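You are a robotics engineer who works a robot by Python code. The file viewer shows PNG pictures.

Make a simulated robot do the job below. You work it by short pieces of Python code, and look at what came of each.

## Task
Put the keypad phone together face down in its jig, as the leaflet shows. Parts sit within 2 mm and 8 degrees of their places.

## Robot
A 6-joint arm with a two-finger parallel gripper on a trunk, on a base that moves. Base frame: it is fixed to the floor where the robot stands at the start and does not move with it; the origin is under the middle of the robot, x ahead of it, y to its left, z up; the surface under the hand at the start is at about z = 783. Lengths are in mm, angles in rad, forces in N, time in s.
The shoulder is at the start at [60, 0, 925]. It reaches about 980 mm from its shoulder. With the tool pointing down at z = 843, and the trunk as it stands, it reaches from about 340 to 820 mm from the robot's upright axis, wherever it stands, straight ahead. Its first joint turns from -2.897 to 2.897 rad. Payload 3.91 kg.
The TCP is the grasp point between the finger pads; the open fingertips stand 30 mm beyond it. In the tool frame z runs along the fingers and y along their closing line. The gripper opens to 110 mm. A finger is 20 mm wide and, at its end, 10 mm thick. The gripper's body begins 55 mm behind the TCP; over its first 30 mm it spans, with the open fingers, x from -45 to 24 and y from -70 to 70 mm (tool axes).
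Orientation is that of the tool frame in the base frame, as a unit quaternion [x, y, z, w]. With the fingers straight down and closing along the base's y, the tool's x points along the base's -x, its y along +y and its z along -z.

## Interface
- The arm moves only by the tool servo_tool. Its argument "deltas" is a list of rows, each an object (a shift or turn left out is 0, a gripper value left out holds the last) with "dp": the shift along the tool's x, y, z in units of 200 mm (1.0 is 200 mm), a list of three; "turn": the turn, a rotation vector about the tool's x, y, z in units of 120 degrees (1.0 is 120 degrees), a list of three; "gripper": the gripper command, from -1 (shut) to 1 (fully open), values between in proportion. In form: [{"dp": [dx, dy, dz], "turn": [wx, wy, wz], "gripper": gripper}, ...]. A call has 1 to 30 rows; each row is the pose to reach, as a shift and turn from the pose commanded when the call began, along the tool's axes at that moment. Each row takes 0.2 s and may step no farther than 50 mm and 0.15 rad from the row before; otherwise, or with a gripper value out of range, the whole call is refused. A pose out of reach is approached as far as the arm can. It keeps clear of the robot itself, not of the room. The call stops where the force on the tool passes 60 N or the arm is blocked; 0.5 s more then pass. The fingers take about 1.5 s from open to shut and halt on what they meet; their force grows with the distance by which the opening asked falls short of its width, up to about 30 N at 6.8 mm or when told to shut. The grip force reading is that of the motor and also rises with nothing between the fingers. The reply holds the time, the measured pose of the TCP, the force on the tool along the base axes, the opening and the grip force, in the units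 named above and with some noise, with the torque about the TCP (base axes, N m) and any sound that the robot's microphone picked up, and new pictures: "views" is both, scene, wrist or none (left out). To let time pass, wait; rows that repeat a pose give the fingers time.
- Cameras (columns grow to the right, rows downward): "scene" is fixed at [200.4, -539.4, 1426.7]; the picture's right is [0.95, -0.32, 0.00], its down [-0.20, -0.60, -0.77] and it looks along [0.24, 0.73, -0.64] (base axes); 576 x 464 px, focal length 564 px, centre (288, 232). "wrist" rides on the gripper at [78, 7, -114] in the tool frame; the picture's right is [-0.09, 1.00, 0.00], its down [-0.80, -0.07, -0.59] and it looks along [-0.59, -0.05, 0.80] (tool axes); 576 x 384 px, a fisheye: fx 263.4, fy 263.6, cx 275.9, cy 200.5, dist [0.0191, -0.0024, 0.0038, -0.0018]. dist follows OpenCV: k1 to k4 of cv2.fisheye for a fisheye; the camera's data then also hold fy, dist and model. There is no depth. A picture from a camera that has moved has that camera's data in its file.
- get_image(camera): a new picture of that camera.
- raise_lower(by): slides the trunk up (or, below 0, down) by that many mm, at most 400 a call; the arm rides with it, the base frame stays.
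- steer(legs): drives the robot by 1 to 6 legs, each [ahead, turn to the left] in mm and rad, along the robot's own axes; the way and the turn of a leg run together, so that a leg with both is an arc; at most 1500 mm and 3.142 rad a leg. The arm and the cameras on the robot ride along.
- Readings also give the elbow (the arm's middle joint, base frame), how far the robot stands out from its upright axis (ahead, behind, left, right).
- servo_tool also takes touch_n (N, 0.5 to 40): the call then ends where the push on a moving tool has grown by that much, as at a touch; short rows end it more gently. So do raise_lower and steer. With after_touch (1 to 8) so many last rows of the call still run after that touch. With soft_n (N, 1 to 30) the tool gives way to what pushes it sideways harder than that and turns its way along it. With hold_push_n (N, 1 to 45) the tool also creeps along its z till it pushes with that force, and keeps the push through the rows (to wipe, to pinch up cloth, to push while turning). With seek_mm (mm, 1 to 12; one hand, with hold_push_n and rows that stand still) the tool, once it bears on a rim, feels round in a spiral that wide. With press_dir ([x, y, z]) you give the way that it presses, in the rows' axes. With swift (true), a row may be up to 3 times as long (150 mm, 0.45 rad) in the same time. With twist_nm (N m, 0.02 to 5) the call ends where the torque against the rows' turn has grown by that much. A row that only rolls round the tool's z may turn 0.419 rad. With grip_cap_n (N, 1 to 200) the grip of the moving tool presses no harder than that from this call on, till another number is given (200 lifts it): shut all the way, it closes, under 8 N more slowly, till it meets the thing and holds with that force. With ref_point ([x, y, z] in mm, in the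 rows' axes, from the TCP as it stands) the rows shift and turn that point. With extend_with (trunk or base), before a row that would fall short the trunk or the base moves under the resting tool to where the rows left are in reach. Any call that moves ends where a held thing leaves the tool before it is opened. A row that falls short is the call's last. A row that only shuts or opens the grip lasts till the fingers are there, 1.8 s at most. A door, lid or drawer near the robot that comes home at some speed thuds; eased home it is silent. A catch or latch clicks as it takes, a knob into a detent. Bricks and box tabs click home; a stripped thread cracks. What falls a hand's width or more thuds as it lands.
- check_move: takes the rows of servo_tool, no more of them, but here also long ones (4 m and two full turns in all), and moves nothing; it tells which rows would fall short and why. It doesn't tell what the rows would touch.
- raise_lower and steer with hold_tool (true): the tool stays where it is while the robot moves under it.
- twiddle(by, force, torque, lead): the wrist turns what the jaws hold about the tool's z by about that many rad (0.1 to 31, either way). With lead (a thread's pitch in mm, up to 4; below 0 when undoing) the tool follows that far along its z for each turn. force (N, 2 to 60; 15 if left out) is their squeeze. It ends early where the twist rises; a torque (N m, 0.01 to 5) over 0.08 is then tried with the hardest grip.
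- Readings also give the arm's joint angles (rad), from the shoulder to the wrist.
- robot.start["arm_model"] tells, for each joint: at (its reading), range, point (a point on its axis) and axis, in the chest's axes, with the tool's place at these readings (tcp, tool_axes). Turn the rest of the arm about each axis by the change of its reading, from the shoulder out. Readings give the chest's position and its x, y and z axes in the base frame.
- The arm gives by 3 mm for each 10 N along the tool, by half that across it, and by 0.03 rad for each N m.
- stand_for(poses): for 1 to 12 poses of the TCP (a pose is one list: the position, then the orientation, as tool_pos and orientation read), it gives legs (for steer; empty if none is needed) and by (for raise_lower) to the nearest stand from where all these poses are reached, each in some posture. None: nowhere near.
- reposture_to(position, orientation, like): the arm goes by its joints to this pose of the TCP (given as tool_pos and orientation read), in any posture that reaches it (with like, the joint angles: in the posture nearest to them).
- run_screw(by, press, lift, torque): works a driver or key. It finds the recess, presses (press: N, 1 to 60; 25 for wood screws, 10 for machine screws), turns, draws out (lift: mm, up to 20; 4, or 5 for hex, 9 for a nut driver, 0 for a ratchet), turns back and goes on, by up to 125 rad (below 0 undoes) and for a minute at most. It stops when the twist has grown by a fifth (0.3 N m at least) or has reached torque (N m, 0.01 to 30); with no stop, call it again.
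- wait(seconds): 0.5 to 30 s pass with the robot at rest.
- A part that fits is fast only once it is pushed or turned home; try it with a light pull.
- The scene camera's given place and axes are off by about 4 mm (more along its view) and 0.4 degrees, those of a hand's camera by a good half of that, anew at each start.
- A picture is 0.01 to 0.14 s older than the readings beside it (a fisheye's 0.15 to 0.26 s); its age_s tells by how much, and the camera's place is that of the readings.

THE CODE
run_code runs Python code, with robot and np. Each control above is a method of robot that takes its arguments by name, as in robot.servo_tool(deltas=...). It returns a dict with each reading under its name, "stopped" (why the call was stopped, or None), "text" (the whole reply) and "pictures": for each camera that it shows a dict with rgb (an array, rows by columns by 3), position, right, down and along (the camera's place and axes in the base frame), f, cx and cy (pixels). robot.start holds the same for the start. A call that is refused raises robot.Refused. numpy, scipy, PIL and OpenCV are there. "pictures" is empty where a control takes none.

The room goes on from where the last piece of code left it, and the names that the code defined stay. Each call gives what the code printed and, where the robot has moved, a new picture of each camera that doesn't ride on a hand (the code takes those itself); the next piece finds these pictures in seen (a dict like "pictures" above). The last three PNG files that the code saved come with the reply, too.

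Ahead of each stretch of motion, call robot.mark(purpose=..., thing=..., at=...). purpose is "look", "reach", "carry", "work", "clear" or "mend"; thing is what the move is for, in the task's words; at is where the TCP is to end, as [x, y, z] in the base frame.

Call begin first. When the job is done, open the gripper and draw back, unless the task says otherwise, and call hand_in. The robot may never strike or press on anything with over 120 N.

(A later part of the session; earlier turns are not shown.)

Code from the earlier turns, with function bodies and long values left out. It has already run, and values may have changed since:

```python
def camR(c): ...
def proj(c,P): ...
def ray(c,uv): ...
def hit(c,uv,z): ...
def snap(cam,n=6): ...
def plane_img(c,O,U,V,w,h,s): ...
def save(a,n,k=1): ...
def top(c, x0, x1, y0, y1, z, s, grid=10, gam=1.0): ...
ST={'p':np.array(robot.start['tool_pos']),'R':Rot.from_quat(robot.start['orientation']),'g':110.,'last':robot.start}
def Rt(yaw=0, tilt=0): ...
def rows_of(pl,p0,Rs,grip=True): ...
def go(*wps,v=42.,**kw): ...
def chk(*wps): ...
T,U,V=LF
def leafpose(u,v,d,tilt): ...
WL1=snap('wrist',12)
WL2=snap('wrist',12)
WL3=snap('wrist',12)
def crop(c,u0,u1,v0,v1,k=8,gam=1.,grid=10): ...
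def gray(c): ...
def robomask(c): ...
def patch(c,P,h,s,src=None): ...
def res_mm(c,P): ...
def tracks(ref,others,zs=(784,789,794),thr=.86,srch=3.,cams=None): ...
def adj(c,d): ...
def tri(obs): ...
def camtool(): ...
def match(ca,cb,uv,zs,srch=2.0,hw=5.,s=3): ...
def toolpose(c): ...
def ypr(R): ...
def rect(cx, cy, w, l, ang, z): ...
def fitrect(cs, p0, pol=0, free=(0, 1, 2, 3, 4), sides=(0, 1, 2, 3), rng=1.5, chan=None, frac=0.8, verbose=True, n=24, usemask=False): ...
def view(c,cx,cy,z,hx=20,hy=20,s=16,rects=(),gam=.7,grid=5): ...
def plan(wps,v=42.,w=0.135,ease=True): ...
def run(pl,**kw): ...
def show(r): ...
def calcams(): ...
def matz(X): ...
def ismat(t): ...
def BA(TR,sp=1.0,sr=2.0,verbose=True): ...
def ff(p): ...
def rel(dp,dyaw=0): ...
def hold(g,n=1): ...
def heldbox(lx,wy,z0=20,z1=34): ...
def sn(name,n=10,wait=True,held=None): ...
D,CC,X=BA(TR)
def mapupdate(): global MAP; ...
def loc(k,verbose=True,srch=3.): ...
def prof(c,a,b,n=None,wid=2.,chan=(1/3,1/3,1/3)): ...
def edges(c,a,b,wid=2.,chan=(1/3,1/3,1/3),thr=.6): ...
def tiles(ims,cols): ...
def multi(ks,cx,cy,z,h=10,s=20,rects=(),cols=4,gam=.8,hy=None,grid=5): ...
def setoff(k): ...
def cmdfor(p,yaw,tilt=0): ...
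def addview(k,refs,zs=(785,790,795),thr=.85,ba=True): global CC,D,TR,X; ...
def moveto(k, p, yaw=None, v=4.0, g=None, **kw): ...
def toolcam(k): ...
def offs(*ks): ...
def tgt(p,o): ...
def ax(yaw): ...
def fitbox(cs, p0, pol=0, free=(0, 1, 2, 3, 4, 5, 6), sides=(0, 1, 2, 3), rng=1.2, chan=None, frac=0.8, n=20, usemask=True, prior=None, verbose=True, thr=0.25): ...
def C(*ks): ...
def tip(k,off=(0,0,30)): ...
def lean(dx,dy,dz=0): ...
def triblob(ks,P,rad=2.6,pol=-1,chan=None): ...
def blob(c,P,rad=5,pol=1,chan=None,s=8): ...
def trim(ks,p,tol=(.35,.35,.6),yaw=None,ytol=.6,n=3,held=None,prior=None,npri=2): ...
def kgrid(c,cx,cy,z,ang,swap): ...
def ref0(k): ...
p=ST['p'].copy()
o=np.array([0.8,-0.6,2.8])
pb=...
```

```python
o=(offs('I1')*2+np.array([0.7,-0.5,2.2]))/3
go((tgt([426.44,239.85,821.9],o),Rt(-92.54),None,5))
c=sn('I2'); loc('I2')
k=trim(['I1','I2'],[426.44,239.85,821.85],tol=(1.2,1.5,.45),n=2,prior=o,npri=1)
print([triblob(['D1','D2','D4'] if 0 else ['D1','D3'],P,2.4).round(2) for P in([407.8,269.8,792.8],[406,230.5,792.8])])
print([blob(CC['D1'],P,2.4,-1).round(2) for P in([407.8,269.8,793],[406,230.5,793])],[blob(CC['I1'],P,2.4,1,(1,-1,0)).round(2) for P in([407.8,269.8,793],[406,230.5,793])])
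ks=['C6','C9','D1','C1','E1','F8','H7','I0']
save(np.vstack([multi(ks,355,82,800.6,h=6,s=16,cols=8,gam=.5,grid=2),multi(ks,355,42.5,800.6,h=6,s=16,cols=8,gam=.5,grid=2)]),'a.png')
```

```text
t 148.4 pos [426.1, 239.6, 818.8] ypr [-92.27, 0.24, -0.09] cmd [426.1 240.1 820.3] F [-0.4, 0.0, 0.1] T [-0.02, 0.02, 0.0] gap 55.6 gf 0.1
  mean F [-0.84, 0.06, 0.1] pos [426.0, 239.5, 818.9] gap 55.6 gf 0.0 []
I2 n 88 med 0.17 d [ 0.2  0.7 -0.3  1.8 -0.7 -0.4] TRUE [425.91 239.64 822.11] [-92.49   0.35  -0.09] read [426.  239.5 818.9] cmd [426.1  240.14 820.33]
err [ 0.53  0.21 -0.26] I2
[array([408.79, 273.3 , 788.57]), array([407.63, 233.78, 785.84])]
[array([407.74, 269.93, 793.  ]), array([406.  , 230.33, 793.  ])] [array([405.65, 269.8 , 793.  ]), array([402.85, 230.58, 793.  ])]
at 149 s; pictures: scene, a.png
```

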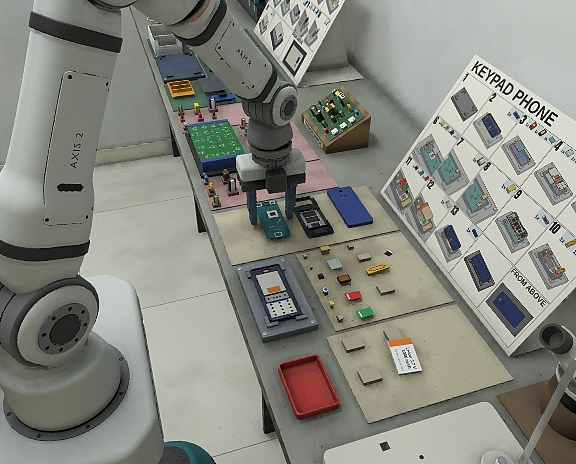

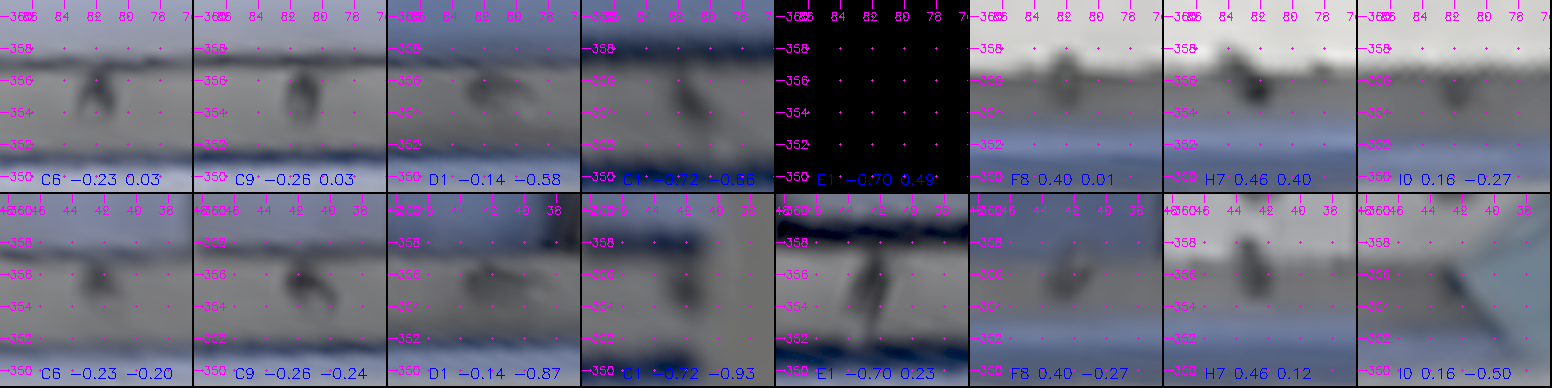

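```python
r=run(hold(0),grip_cap_n=7)
c=sn('I3'); pE,RE=loc('I3')
if 42<ST['last']['finger_gap']<45:
    robot.mark(purpose='carry',thing='circuit board',at=[375,52.8,833])
    O1=np.array([0.9,-0.5,2.4])
    go((ST['p']+[0,0,12],None,None,8),([415,200,848],Rt(-92),None,30),([380,75,848],Rt(-90)),(tgt([375.05,52.6,842],O1),Rt(-90),None,14))
    c=sn('I4',held=(106,44)); loc('I4')
    zt=793-pE[2]
    save(np.vstack([view(toolcam(k),0,0,zt,27,60,13) for k in('I3','I4')]),'a.png')
    save(view(CC['I4'],375,53,800.6,36,66,12),'b.png')
```

```text
t 150.5 pos [426.2, 239.2, 818.3] ypr [-92.27, 0.24, -0.09] cmd [426.1 240.1 820.3] F [0.4, -1.5, -0.4] T [0.04, -0.02, 0.0] gap 43.6 gf 8.6
   > mean force: [0.13, -0.07, -0.12]
  mean F [-0.27, -0.36, 0.68] pos [426.2, 239.2, 818.3] gap 43.6 gf 8.0 []
I3 n 84 med 0.24 d [ 0.6 -1.9 -0.  -1.3 -5.9  0.1] TRUE [426.62 239.45 821.28] [-92.61   0.08  -0.35] read [426.2 239.2 818.3] cmd [426.1  240.14 820.33]
t 153.5 pos [374.1, 50.8, 839.8] ypr [-90.08, -0.08, 0.24] cmd [374.2  53.1 839.6] F [-1.0, 0.4, -0.7] T [0.01, -0.01, 0.0] gap 43.6 gf 8.1
  mean F [-0.38, 0.13, -0.18] pos [374.1, 51.1, 839.9] gap 43.6 gf 8.3 []
I4 n 81 med 0.11 d [ 0.3 -0.6  0.4  0.3  0.2 -1.2] TRUE [374.25  51.93 841.73] [-90.09  -0.1    0.17] read [374.1  51.1 839.9] cmd [374.15  53.1  839.6 ]
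at 154 s; pictures: scene, a.png, b.png
```

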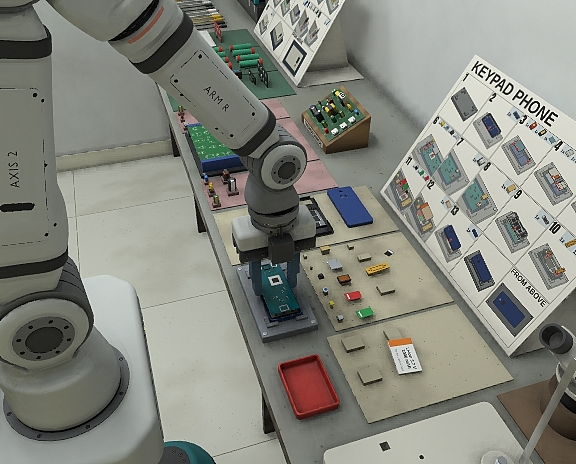

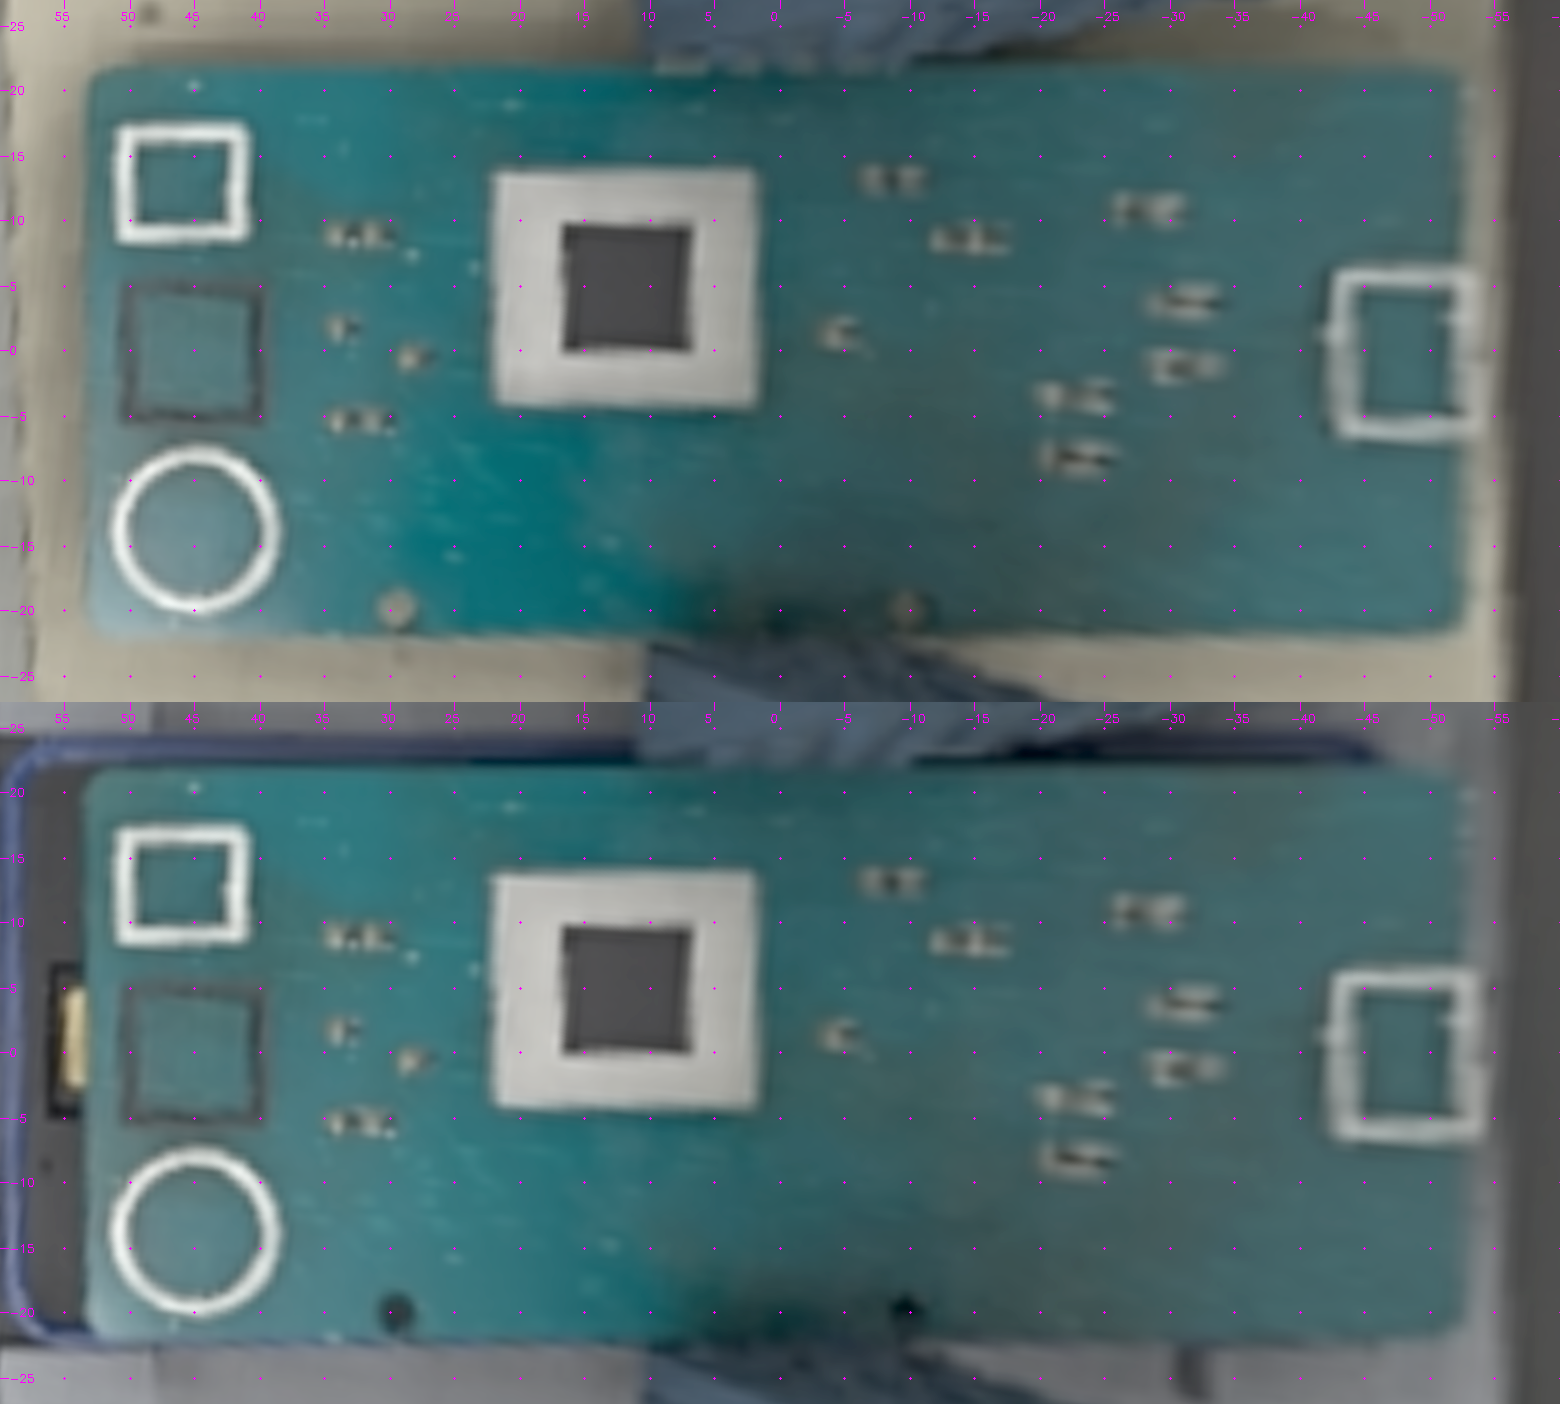

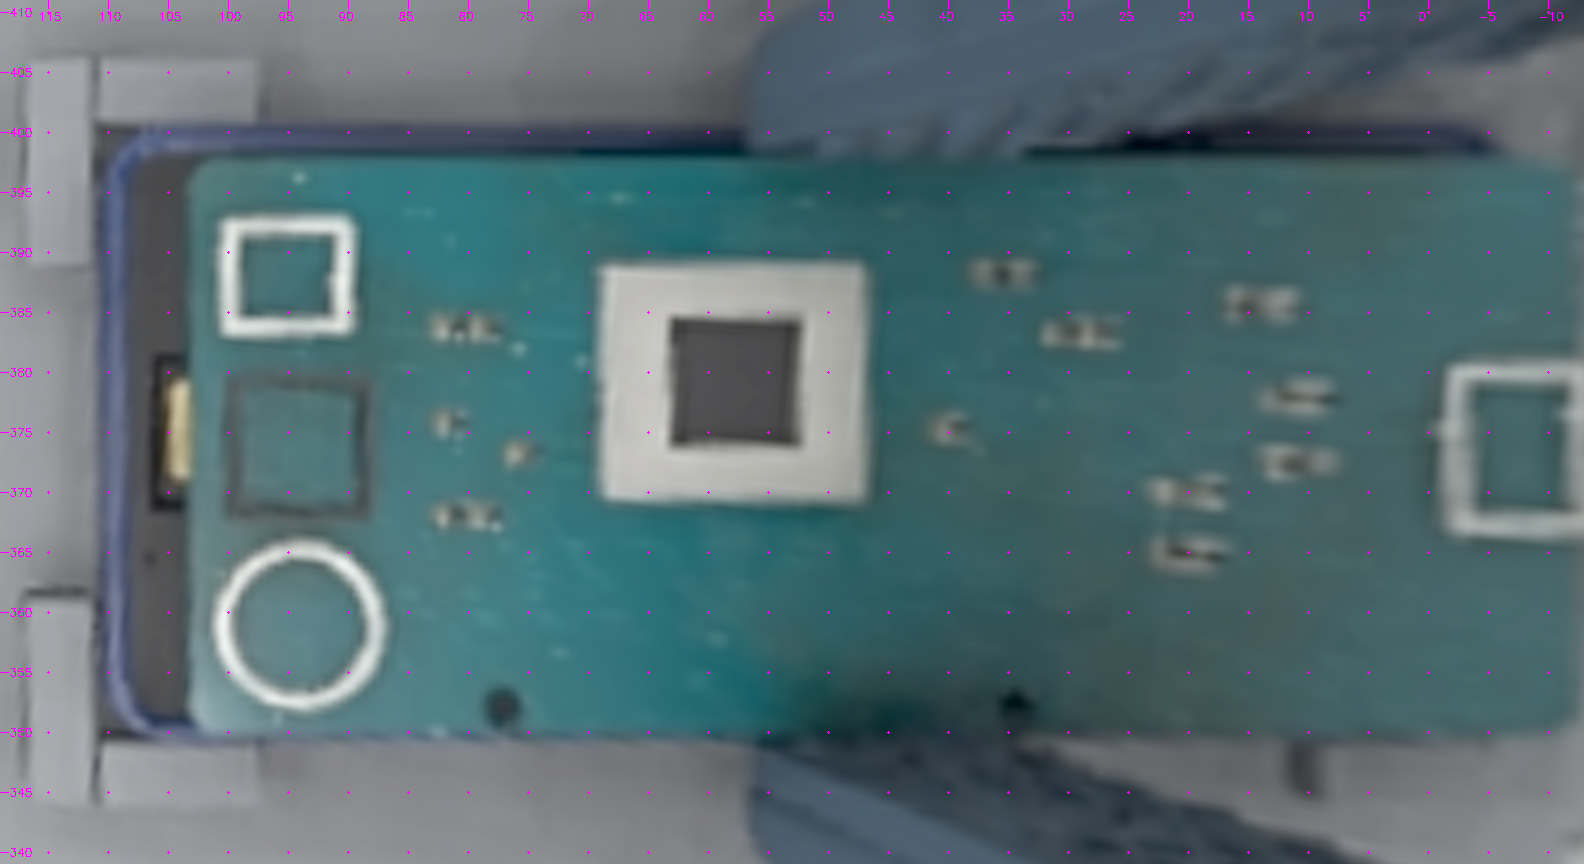

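```python
def dropmap(x0,x1,y0,y1,zmin=786.2):
    global MAP
    n=len(MAP); MAP=[m for m in MAP if not(x0<m[2][0]<x1 and y0<m[2][1]<y1 and m[2][2]>zmin)]; print('dropped',n-len(MAP))
dropmap(400,453,183,296); dropmap(352,398,-3,107); dropmap(525,567,86,105); dropmap(580,626,-106,-70); dropmap(428,480,-148,-48,792); dropmap(440,452,150,168); dropmap(447,458,94,103,791); dropmap(328,386,176,298)
loc('I3'); loc('I4')
for zt in(-28.3,-29.1):
    tc=toolcam('I3'); fitrect([tc],(0,0.3,43.9,105.9,0,zt),pol=1,chan=(-1,1,0),frac=.9,n=40)
    tc=toolcam('I4'); print([blob(tc,[-20,y,zt],2.0,-1)[:2].round(2) for y in(29.4,-9.7)])
    print(edges(tc,[-2,-1,zt+1.2],[-2,25,zt+1.2],1,thr=2))
print(edges(CC['I1'],[425,238,794.2],[425+1.1,264,794.2],1,thr=2),edges(CC['D1'],[425,238,794.2],[425+1.1,264,794.2],1,thr=2))
```

```text
dropped 87
dropped 0
dropped 24
dropped 21
dropped 16
dropped 5
dropped 0
dropped 7
I3 n 32 med 0.15 d [-0.7 -0.6 -0.1  5.9 -1.6  0.7] TRUE [425.95 239.34 821.52] [-92.49   0.48  -0.09] read [426.2 239.2 818.3] cmd [426.1  240.14 820.33]
I4 n 81 med 0.11 d [ 0.3 -0.6  0.4  0.3  0.2 -1.2] TRUE [374.25  51.93 841.73] [-90.09  -0.1    0.17] read [374.1  51.1 839.9] cmd [374.15  53.1  839.6 ]
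rect [ -0.05   0.49  43.71 105.76   0.01 -28.3 ] n [40, 40, 40, 40] res [0.0, 0.0, 0.0, -0.01] mad 0.1
[array([-20.07,  29.44]), array([-19.99,  -9.72])]
[(2.5, 6.8), (22.4, -8.5)]
rect [ -0.08   0.06  43.96 106.36   0.01 -29.1 ] n [40, 40, 40, 40] res [-0.0, -0.0, -0.0, -0.0] mad 0.1
[array([-20.22,  29.18]), array([-20.14, -10.21])]
[(2.0, 6.7), (22.1, -8.4)]
[(242.0, 6.2), (261.8, -8.3)] [(241.8, 11.4), (261.8, -10.0)]
at 154 s; pictures: none, as the robot has not moved
```

```python
O1=np.array([0.6,-0.9,2.3])
go((tgt([375.12,52.5,836.8],O1),None,None,3))
c=sn('I5',held=(106,44)); loc('I5')
k=trim(['I4','I5'],[375.12,52.5,836.8],tol=(.33,.33,1.2),n=3,held=(106,44),prior=O1)
save(view(CC[k],375,53,805.5,36,66,12),'b.png')
```

```text
t 154.9 pos [375.5, 53.1, 834.6] ypr [-90.08, -0.08, 0.24] cmd [374.5  53.4 834.5] F [-0.4, 0.8, 0.8] T [0.0, 0.02, 0.02] gap 43.6 gf 8.3
  mean F [-0.22, -0.25, 0.15] pos [375.4, 53.2, 834.3] gap 43.6 gf 7.8 []
I5 n 84 med 0.12 d [-0.4 -0.1 -0.5  0.4 -1.6 -1.6] TRUE [374.56  53.03 836.45] [-90.1   -0.09   0.2 ] read [375.4  53.2 834.3] cmd [374.52  53.4  834.5 ]
  mean F [0.03, -0.23, -0.41] pos [375.1, 53.1, 834.0] gap 43.6 gf 8.6 []
T20 n 82 med 0.1 d [-0.5  0.5 -1.  -0.6  0.1  0.2] TRUE [375.61  52.76 836.31] [-90.09  -0.14   0.19] read [375.1  53.1 834. ] cmd [375.01  53.13 834.5 ]
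   moved [ 0.49 -0.27  0.  ] got [ 1.05 -0.26 -0.14]
  mean F [-0.42, -0.25, -0.19] pos [375.1, 53.1, 834.0] gap 43.6 gf 8.7 []
T21 n 80 med 0.12 d [-0.6  0.6 -1.  -0.2 -0.1  0.2] TRUE [375.55  52.76 836.36] [-90.09  -0.11   0.19] read [375.1  53.1 834. ] cmd [374.45  53.09 834.5 ]
   moved [-0.56 -0.04  0.  ] got [-0.06 -0.    0.04]
  mean F [-0.33, 0.1, 0.0] pos [374.5, 51.8, 833.0] gap 43.6 gf 8.0 []
T22 n 81 med 0.11 d [-0.3 -0.   0.3  0.1 -0.6 -1.2] TRUE [374.23  52.09 836.03] [-90.1   -0.08   0.21] read [374.5  51.8 833. ] cmd [373.98  52.79 834.5 ]
   moved [-0.47 -0.3   0.  ] got [-1.32 -0.67 -0.33]
err [0.89 0.41 0.77] T22
at 158 s; pictures: scene, b.png
```

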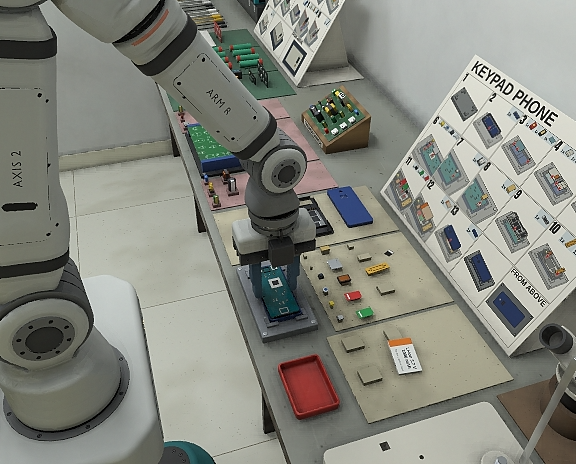

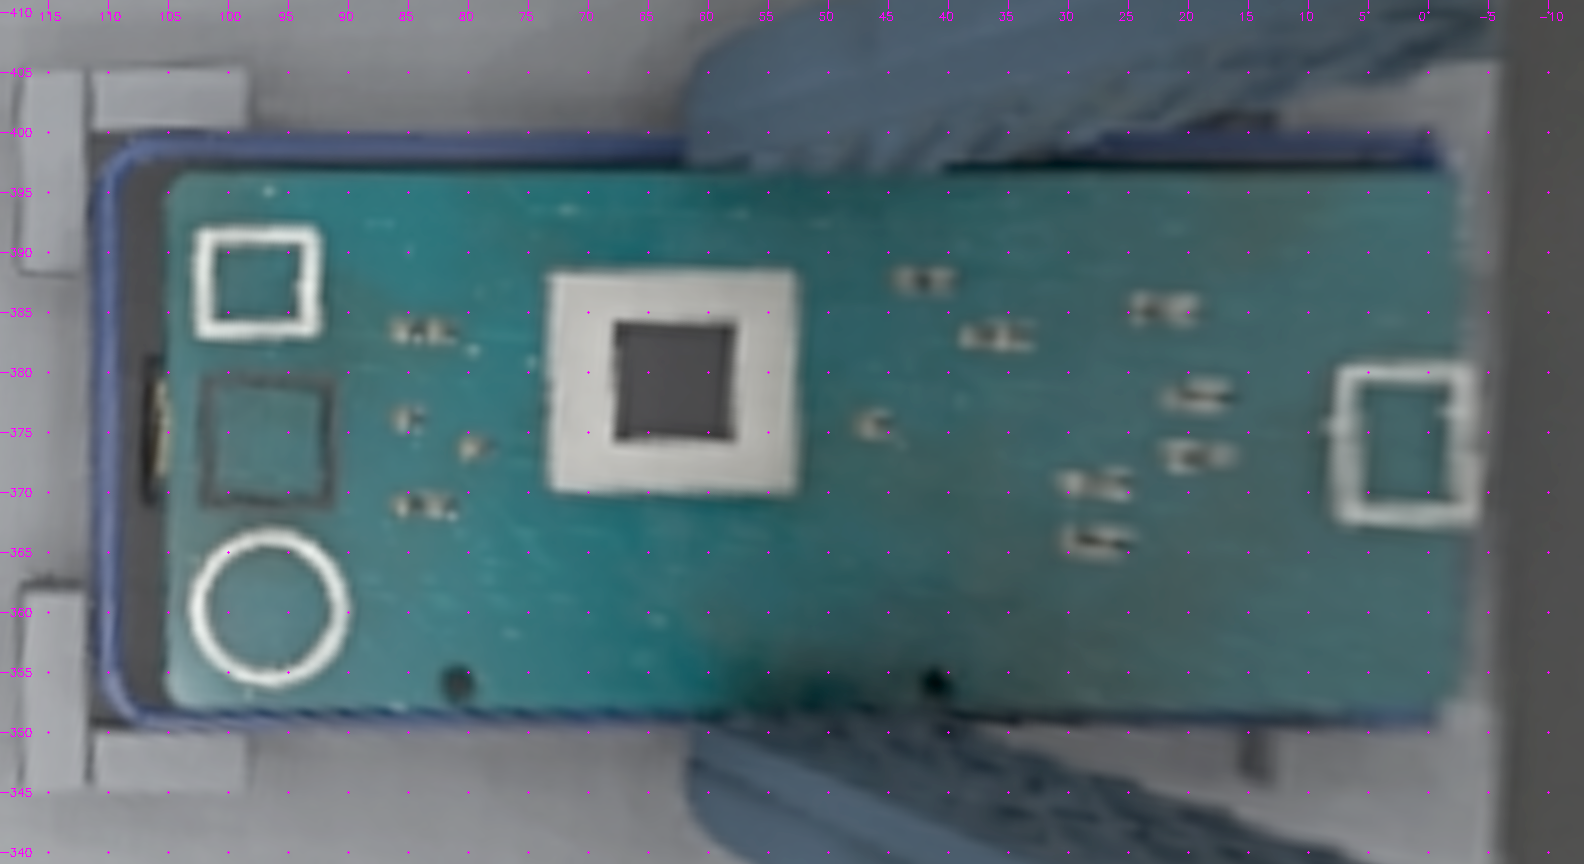

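```python
k=trim(['I4','I5','T20','T22'],[375.12,52.5,836.5],tol=(.36,.36,1.2),n=2,held=(106,44))
```

```text
mean F [0.06, 0.2, -0.51] pos [376.7, 52.8, 833.9] gap 43.6 gf 7.6 []
T23 n 81 med 0.12 d [ 0.1  0.9  0.  -0.4 -1.2 -2.2] TRUE [375.62  52.34 836.61] [-90.09  -0.07   0.22] read [376.7  52.8 833.9] cmd [374.87  53.15 834.5 ]
   moved [0.9  0.36 0.  ] got [1.4  0.24 0.59]
  mean F [0.27, -0.17, -0.12] pos [376.8, 53.3, 833.6] gap 43.6 gf 8.1 []
T24 n 83 med 0.12 d [ 0.1  0.8 -0.  -0.9 -1.3 -2.3] TRUE [375.75  52.88 836.35] [-90.09  -0.11   0.21] read [376.8  53.3 833.6] cmd [374.34  53.32 834.5 ]
   moved [-0.53  0.17  0.  ] got [ 0.13  0.55 -0.26]
err [-0.63 -0.38  0.15] T24
at 160 s; pictures: scene
```

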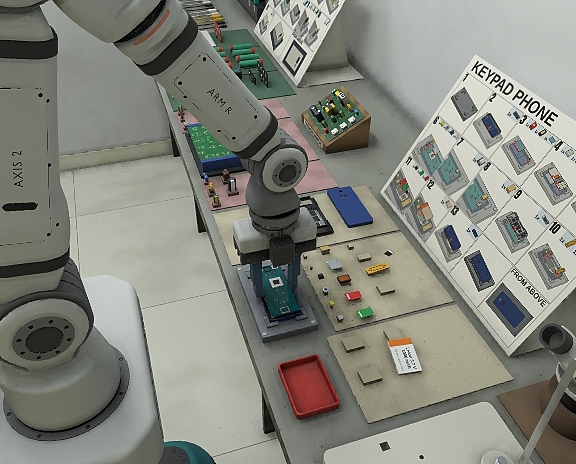

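```python
_sn=sn
def sn(name,n=10,wait=True,held=None):
    c=_sn(name,n,wait,held); c['q']=np.array(ST['last']['joint angles']); c['chest']=ST['last']['chest position']; return c
print(ST['last']['joint angles'],ST['last']['chest position'])
p,R=rel([0.1,-0.45,-0.8]); go((p,R))
c=sn('I6',6,held=(106,44)); loc('I6'); print(c['q'],c['chest'])
```

```text
[-0.169, 0.096, 0.0, 2.431, -0.005, 0.611, 1.745] [0.1, 0.3, 925.5]
t 160.9 pos [376.7, 53.3, 833.1] ypr [-90.08, -0.08, 0.24] cmd [374.4  52.9 833.7] F [-0.1, 0.0, -0.1] T [-0.01, 0.0, 0.02] gap 43.6 gf 7.8
  mean F [0.32, -0.24, 0.07] pos [376.8, 53.4, 833.2] gap 43.6 gf 8.4 []
I6 n 80 med 0.11 d [ 0.4  0.4 -0.5  0.3 -1.   0.3] TRUE [375.67  52.45 835.58] [-90.1   -0.09   0.19] read [376.8  53.4 833.2] cmd [374.44  52.87 833.7 ]
[-0.168  0.098  0.     2.433 -0.005  0.609  1.744] [0.1, 0.3, 925.5]
at 161 s; pictures: scene
```

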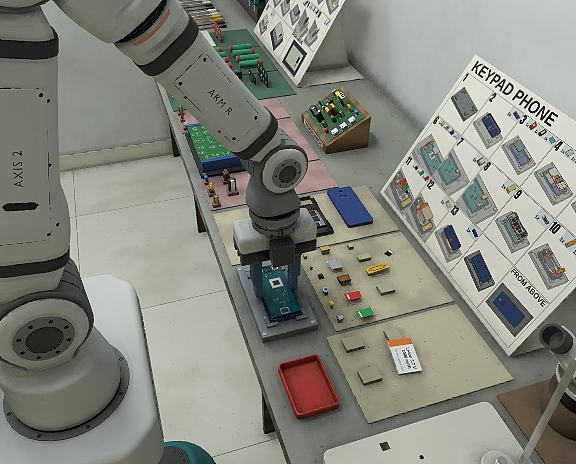

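```python
p,R=rel([-0.3,0,-0.6])
r=go((p,R),(p+[0,0,-3.5],None,None,.6),touch_n=3)
c=sn('I7',held=(106,44)); loc('I7'); print(c['q'])
fitrect([toolcam('I7')],(0,0.3,43.9,105.9,0,-28.6),pol=1,chan=(-1,1,0),frac=.9,n=40);fitrect([toolcam('I6')],(0,0.3,43.9,105.9,0,-28.6),pol=1,chan=(-1,1,0),frac=.9,n=40)
save(view(CC['I7'],375,53,805.5,36,66,12),'b.png')
```

```text
t 162.5 pos [375.2, 54.0, 833.0] ypr [-90.08, -0.08, 0.24] cmd [374.3  52.9 833.4] F [0.3, -0.2, -0.2] T [0.0, 0.03, 0.0] gap 43.6 gf 8.0
   > stopped in row 3: the force on the tool changed by as much as was asked; the commanded pose now lies on the row's line, as far along as the tool got
  mean F [0.38, 0.06, 0.62] pos [375.2, 54.0, 833.0] gap 43.6 gf 8.2 []
I7 n 78 med 0.12 d [-0.3  0.5 -1.2 -0.1 -0.9 -1.4] TRUE [374.76  52.73 834.67] [-90.09  -0.1    0.17] read [375.2  54.  833. ] cmd [374.31  52.87 833.44]
[-0.169  0.098  0.     2.436 -0.003  0.606  1.745]
rect [ -0.11   0.06  43.96 106.77   0.04 -28.6 ] n [40, 39, 29, 40] res [-0.01, -0.0, 0.01, -0.0] mad 0.1
rect [ -0.12   0.13  44.06 106.65   0.02 -28.6 ] n [40, 39, 33, 40] res [-0.0, -0.0, 0.01, -0.01] mad 0.1
at 163 s; pictures: scene, b.png
```

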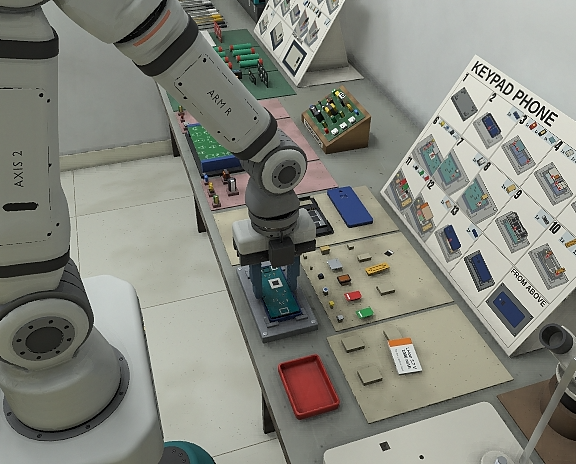

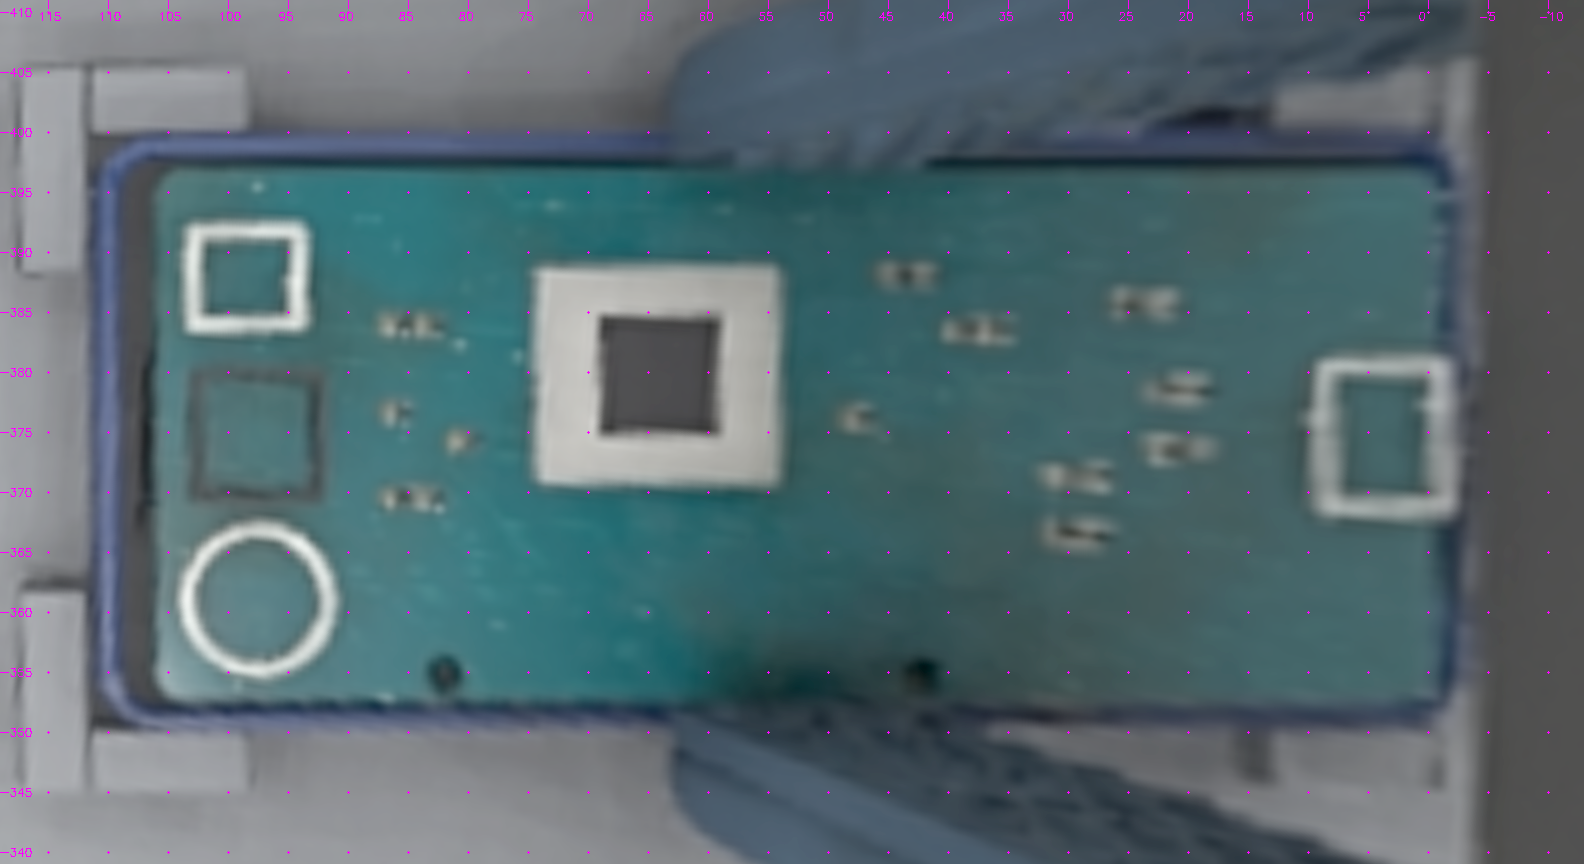

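```python
robot.mark(purpose='clear',thing='circuit board',at=[375,52.8,833])
run(hold(52))
c=sn('I8'); loc('I8')
fitrect([CC['I8']],(375,52.7,43.9,105.9,0,801.6),pol=1,chan=(-1,1,0),frac=.9,n=40)
save(view(CC['I8'],375,53,801.6,36,66,12),'b.png')
```

```text
t 163.6 pos [375.2, 54.1, 832.8] ypr [-90.08, -0.08, 0.08] cmd [374.3  52.9 833.4] F [-0.1, -0.6, -1.6] T [-0.04, -0.01, 0.0] gap 51.7 gf 0.0
   > mean force: [0.28, -0.16, 0.33]
  mean F [-0.13, -0.27, 0.11] pos [375.2, 54.1, 832.8] gap 51.7 gf 0.1 []
I8 n 87 med 0.11 d [-0.3  0.6 -1.1  0.3 -1.  -1.4] TRUE [374.78  52.73 834.48] [-90.09  -0.08   0.16] read [375.2  54.1 832.8] cmd [374.31  52.87 833.44]
rect [374.76  52.29  44.47 107.07   0.06 801.6 ] n [40, 40, 38, 40] res [-0.0, 0.02, 0.0, -0.0] mad 0.08
at 164 s; pictures: scene, b.png
```

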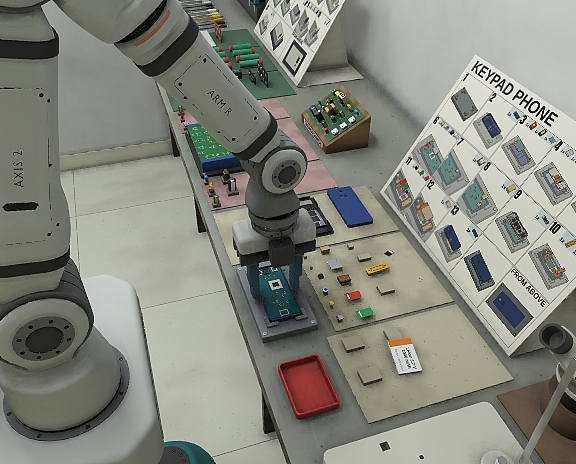

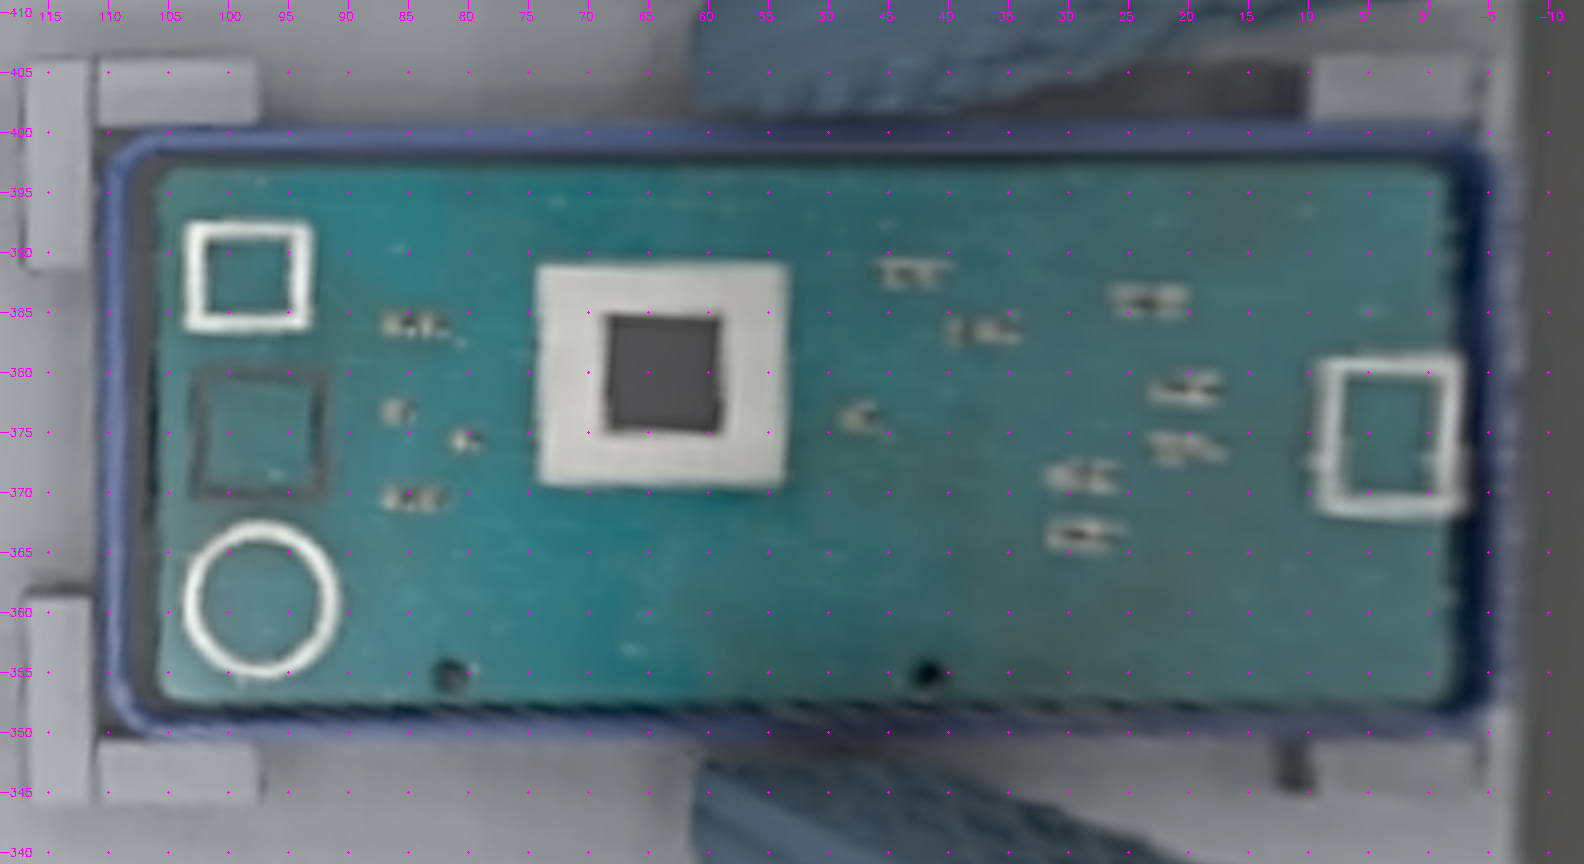

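```python
robot.mark(purpose='work',thing='circuit board',at=[372,42,829])
p=ST['p'].copy()
run([(p+[-1,-4,2.5],ST['R'],0),(p+[-3,-10.5,2.5],ST['R'],0),(p+[-3,-10.5,2.5],ST['R'],0),(p+[-3,-10.5,2.0],ST['R'],0)],grip_cap_n=200)
r=go((ST['p']+[0,0,-9],None,None,.7),touch_n=8)
c=sn('I9'); loc('I9')
fitrect([CC['I9']],(375,52.7,43.9,105.9,0,801.6),pol=1,chan=(-1,1,0),frac=.9,n=40,usemask=True,sides=(0,1,3),free=(0,1,2,4))
save(view(CC['I9'],375,53,801.6,36,66,12),'b.png')
```

```text
t 165.3 pos [371.6, 43.0, 834.6] ypr [-90.08, -0.08, 0.24] cmd [371.3  42.4 835.4] F [-0.3, 0.0, 0.7] T [-0.02, 0.02, 0.01] gap 0.1 gf 23.4
t 168.2 pos [373.0, 41.9, 830.9] ypr [-90.08, -0.08, 0.08] cmd [371.3  42.4 830.9] F [0.0, 0.0, 1.3] T [-0.02, 0.02, 0.01] gap 0.1 gf 23.7
   > heard: snap
   > stopped in row 12: the force on the tool changed by as much as was asked; the commanded pose now lies on the row's line, as far along as the tool got
  mean F [0.77, -0.2, 0.84] pos [373.0, 41.9, 830.9] gap 0.1 gf 23.4 []
I9 n 88 med 0.16 d [ 0.5  1.  -0.6  0.5  0.1  0.2] TRUE [372.27  42.22 832.64] [-90.06  -0.04   0.14] read [373.   41.9 830.9] cmd [371.31  42.37 830.9 ]
rect [375.01  53.08  44.05 105.9   -0.07 801.6 ] n [40, 21, 24] res [0.0, 0.01, -0.0] mad 0.02
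at 169 s; pictures: scene, b.png
```

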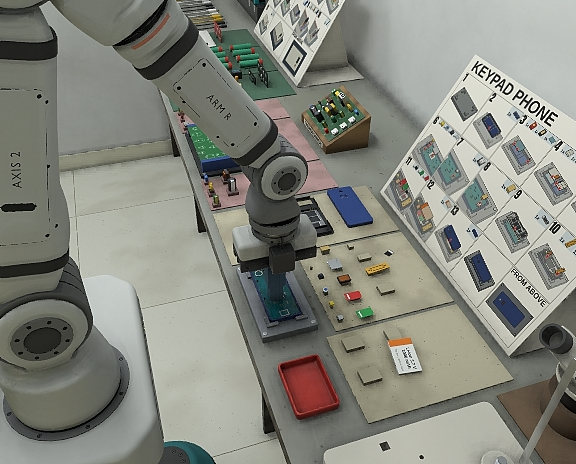

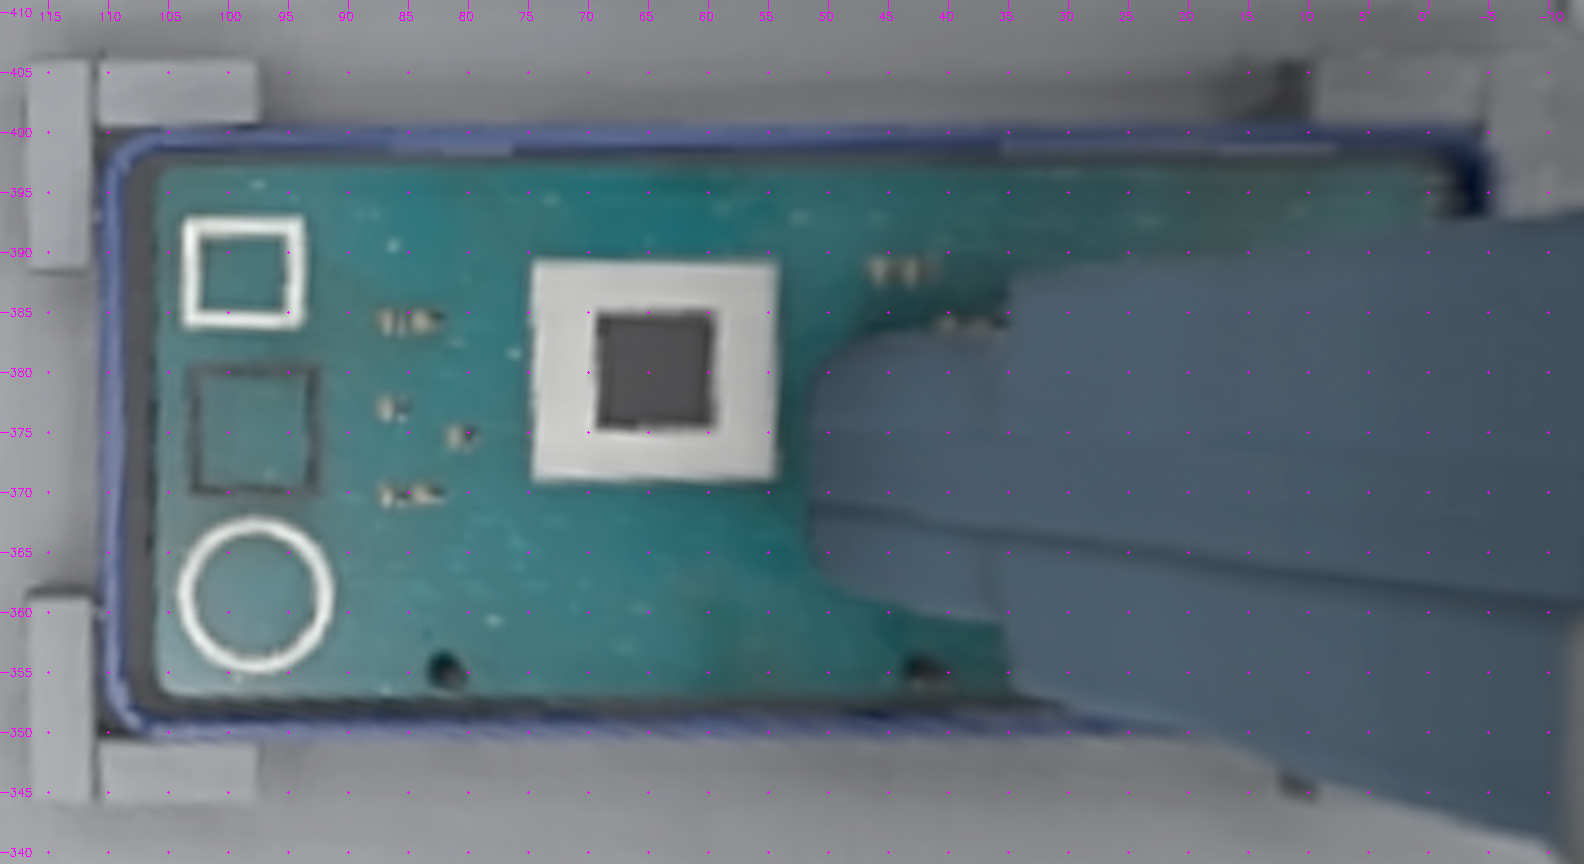

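```python
def lf(c,u,v,w,h,s,g=.8):
    im=plane_img(c,T+U*u+V*v,U,V,w,h,s); return (255*(im/255.)**g).astype(np.uint8)
save(tiles([lf(WL3,15,114,74,18,20),lf(WL3,15,150,56,40,26)],1),'a.png')
save(tiles([lf(WL2,138,117,26,20,28),lf(WL1,140,117,26,20,28),lf(WL2,108,158,26,30,28),lf(WL3,116,160,26,30,28)],2),'b.png')
ks=['B6','C6','C9','E1','D1','G1','I8','I0']
save(np.vstack([multi(ks,453,8,794,h=8,s=13,cols=8,grid=0),multi(ks,454,39,794,h=8,s=13,cols=8,grid=0),multi(ks,460,77,789,h=8,s=13,cols=8,grid=0),multi(ks,454,-21,794,h=8,s=13,cols=8,grid=0),multi(ks,490,130,794,h=13,s=8,cols=8,grid=0),multi(ks,490,93,794,h=13,s=8,cols=8,grid=0)]),'c.png')
```

```text
at 169 s; pictures: b.png, c.png
```

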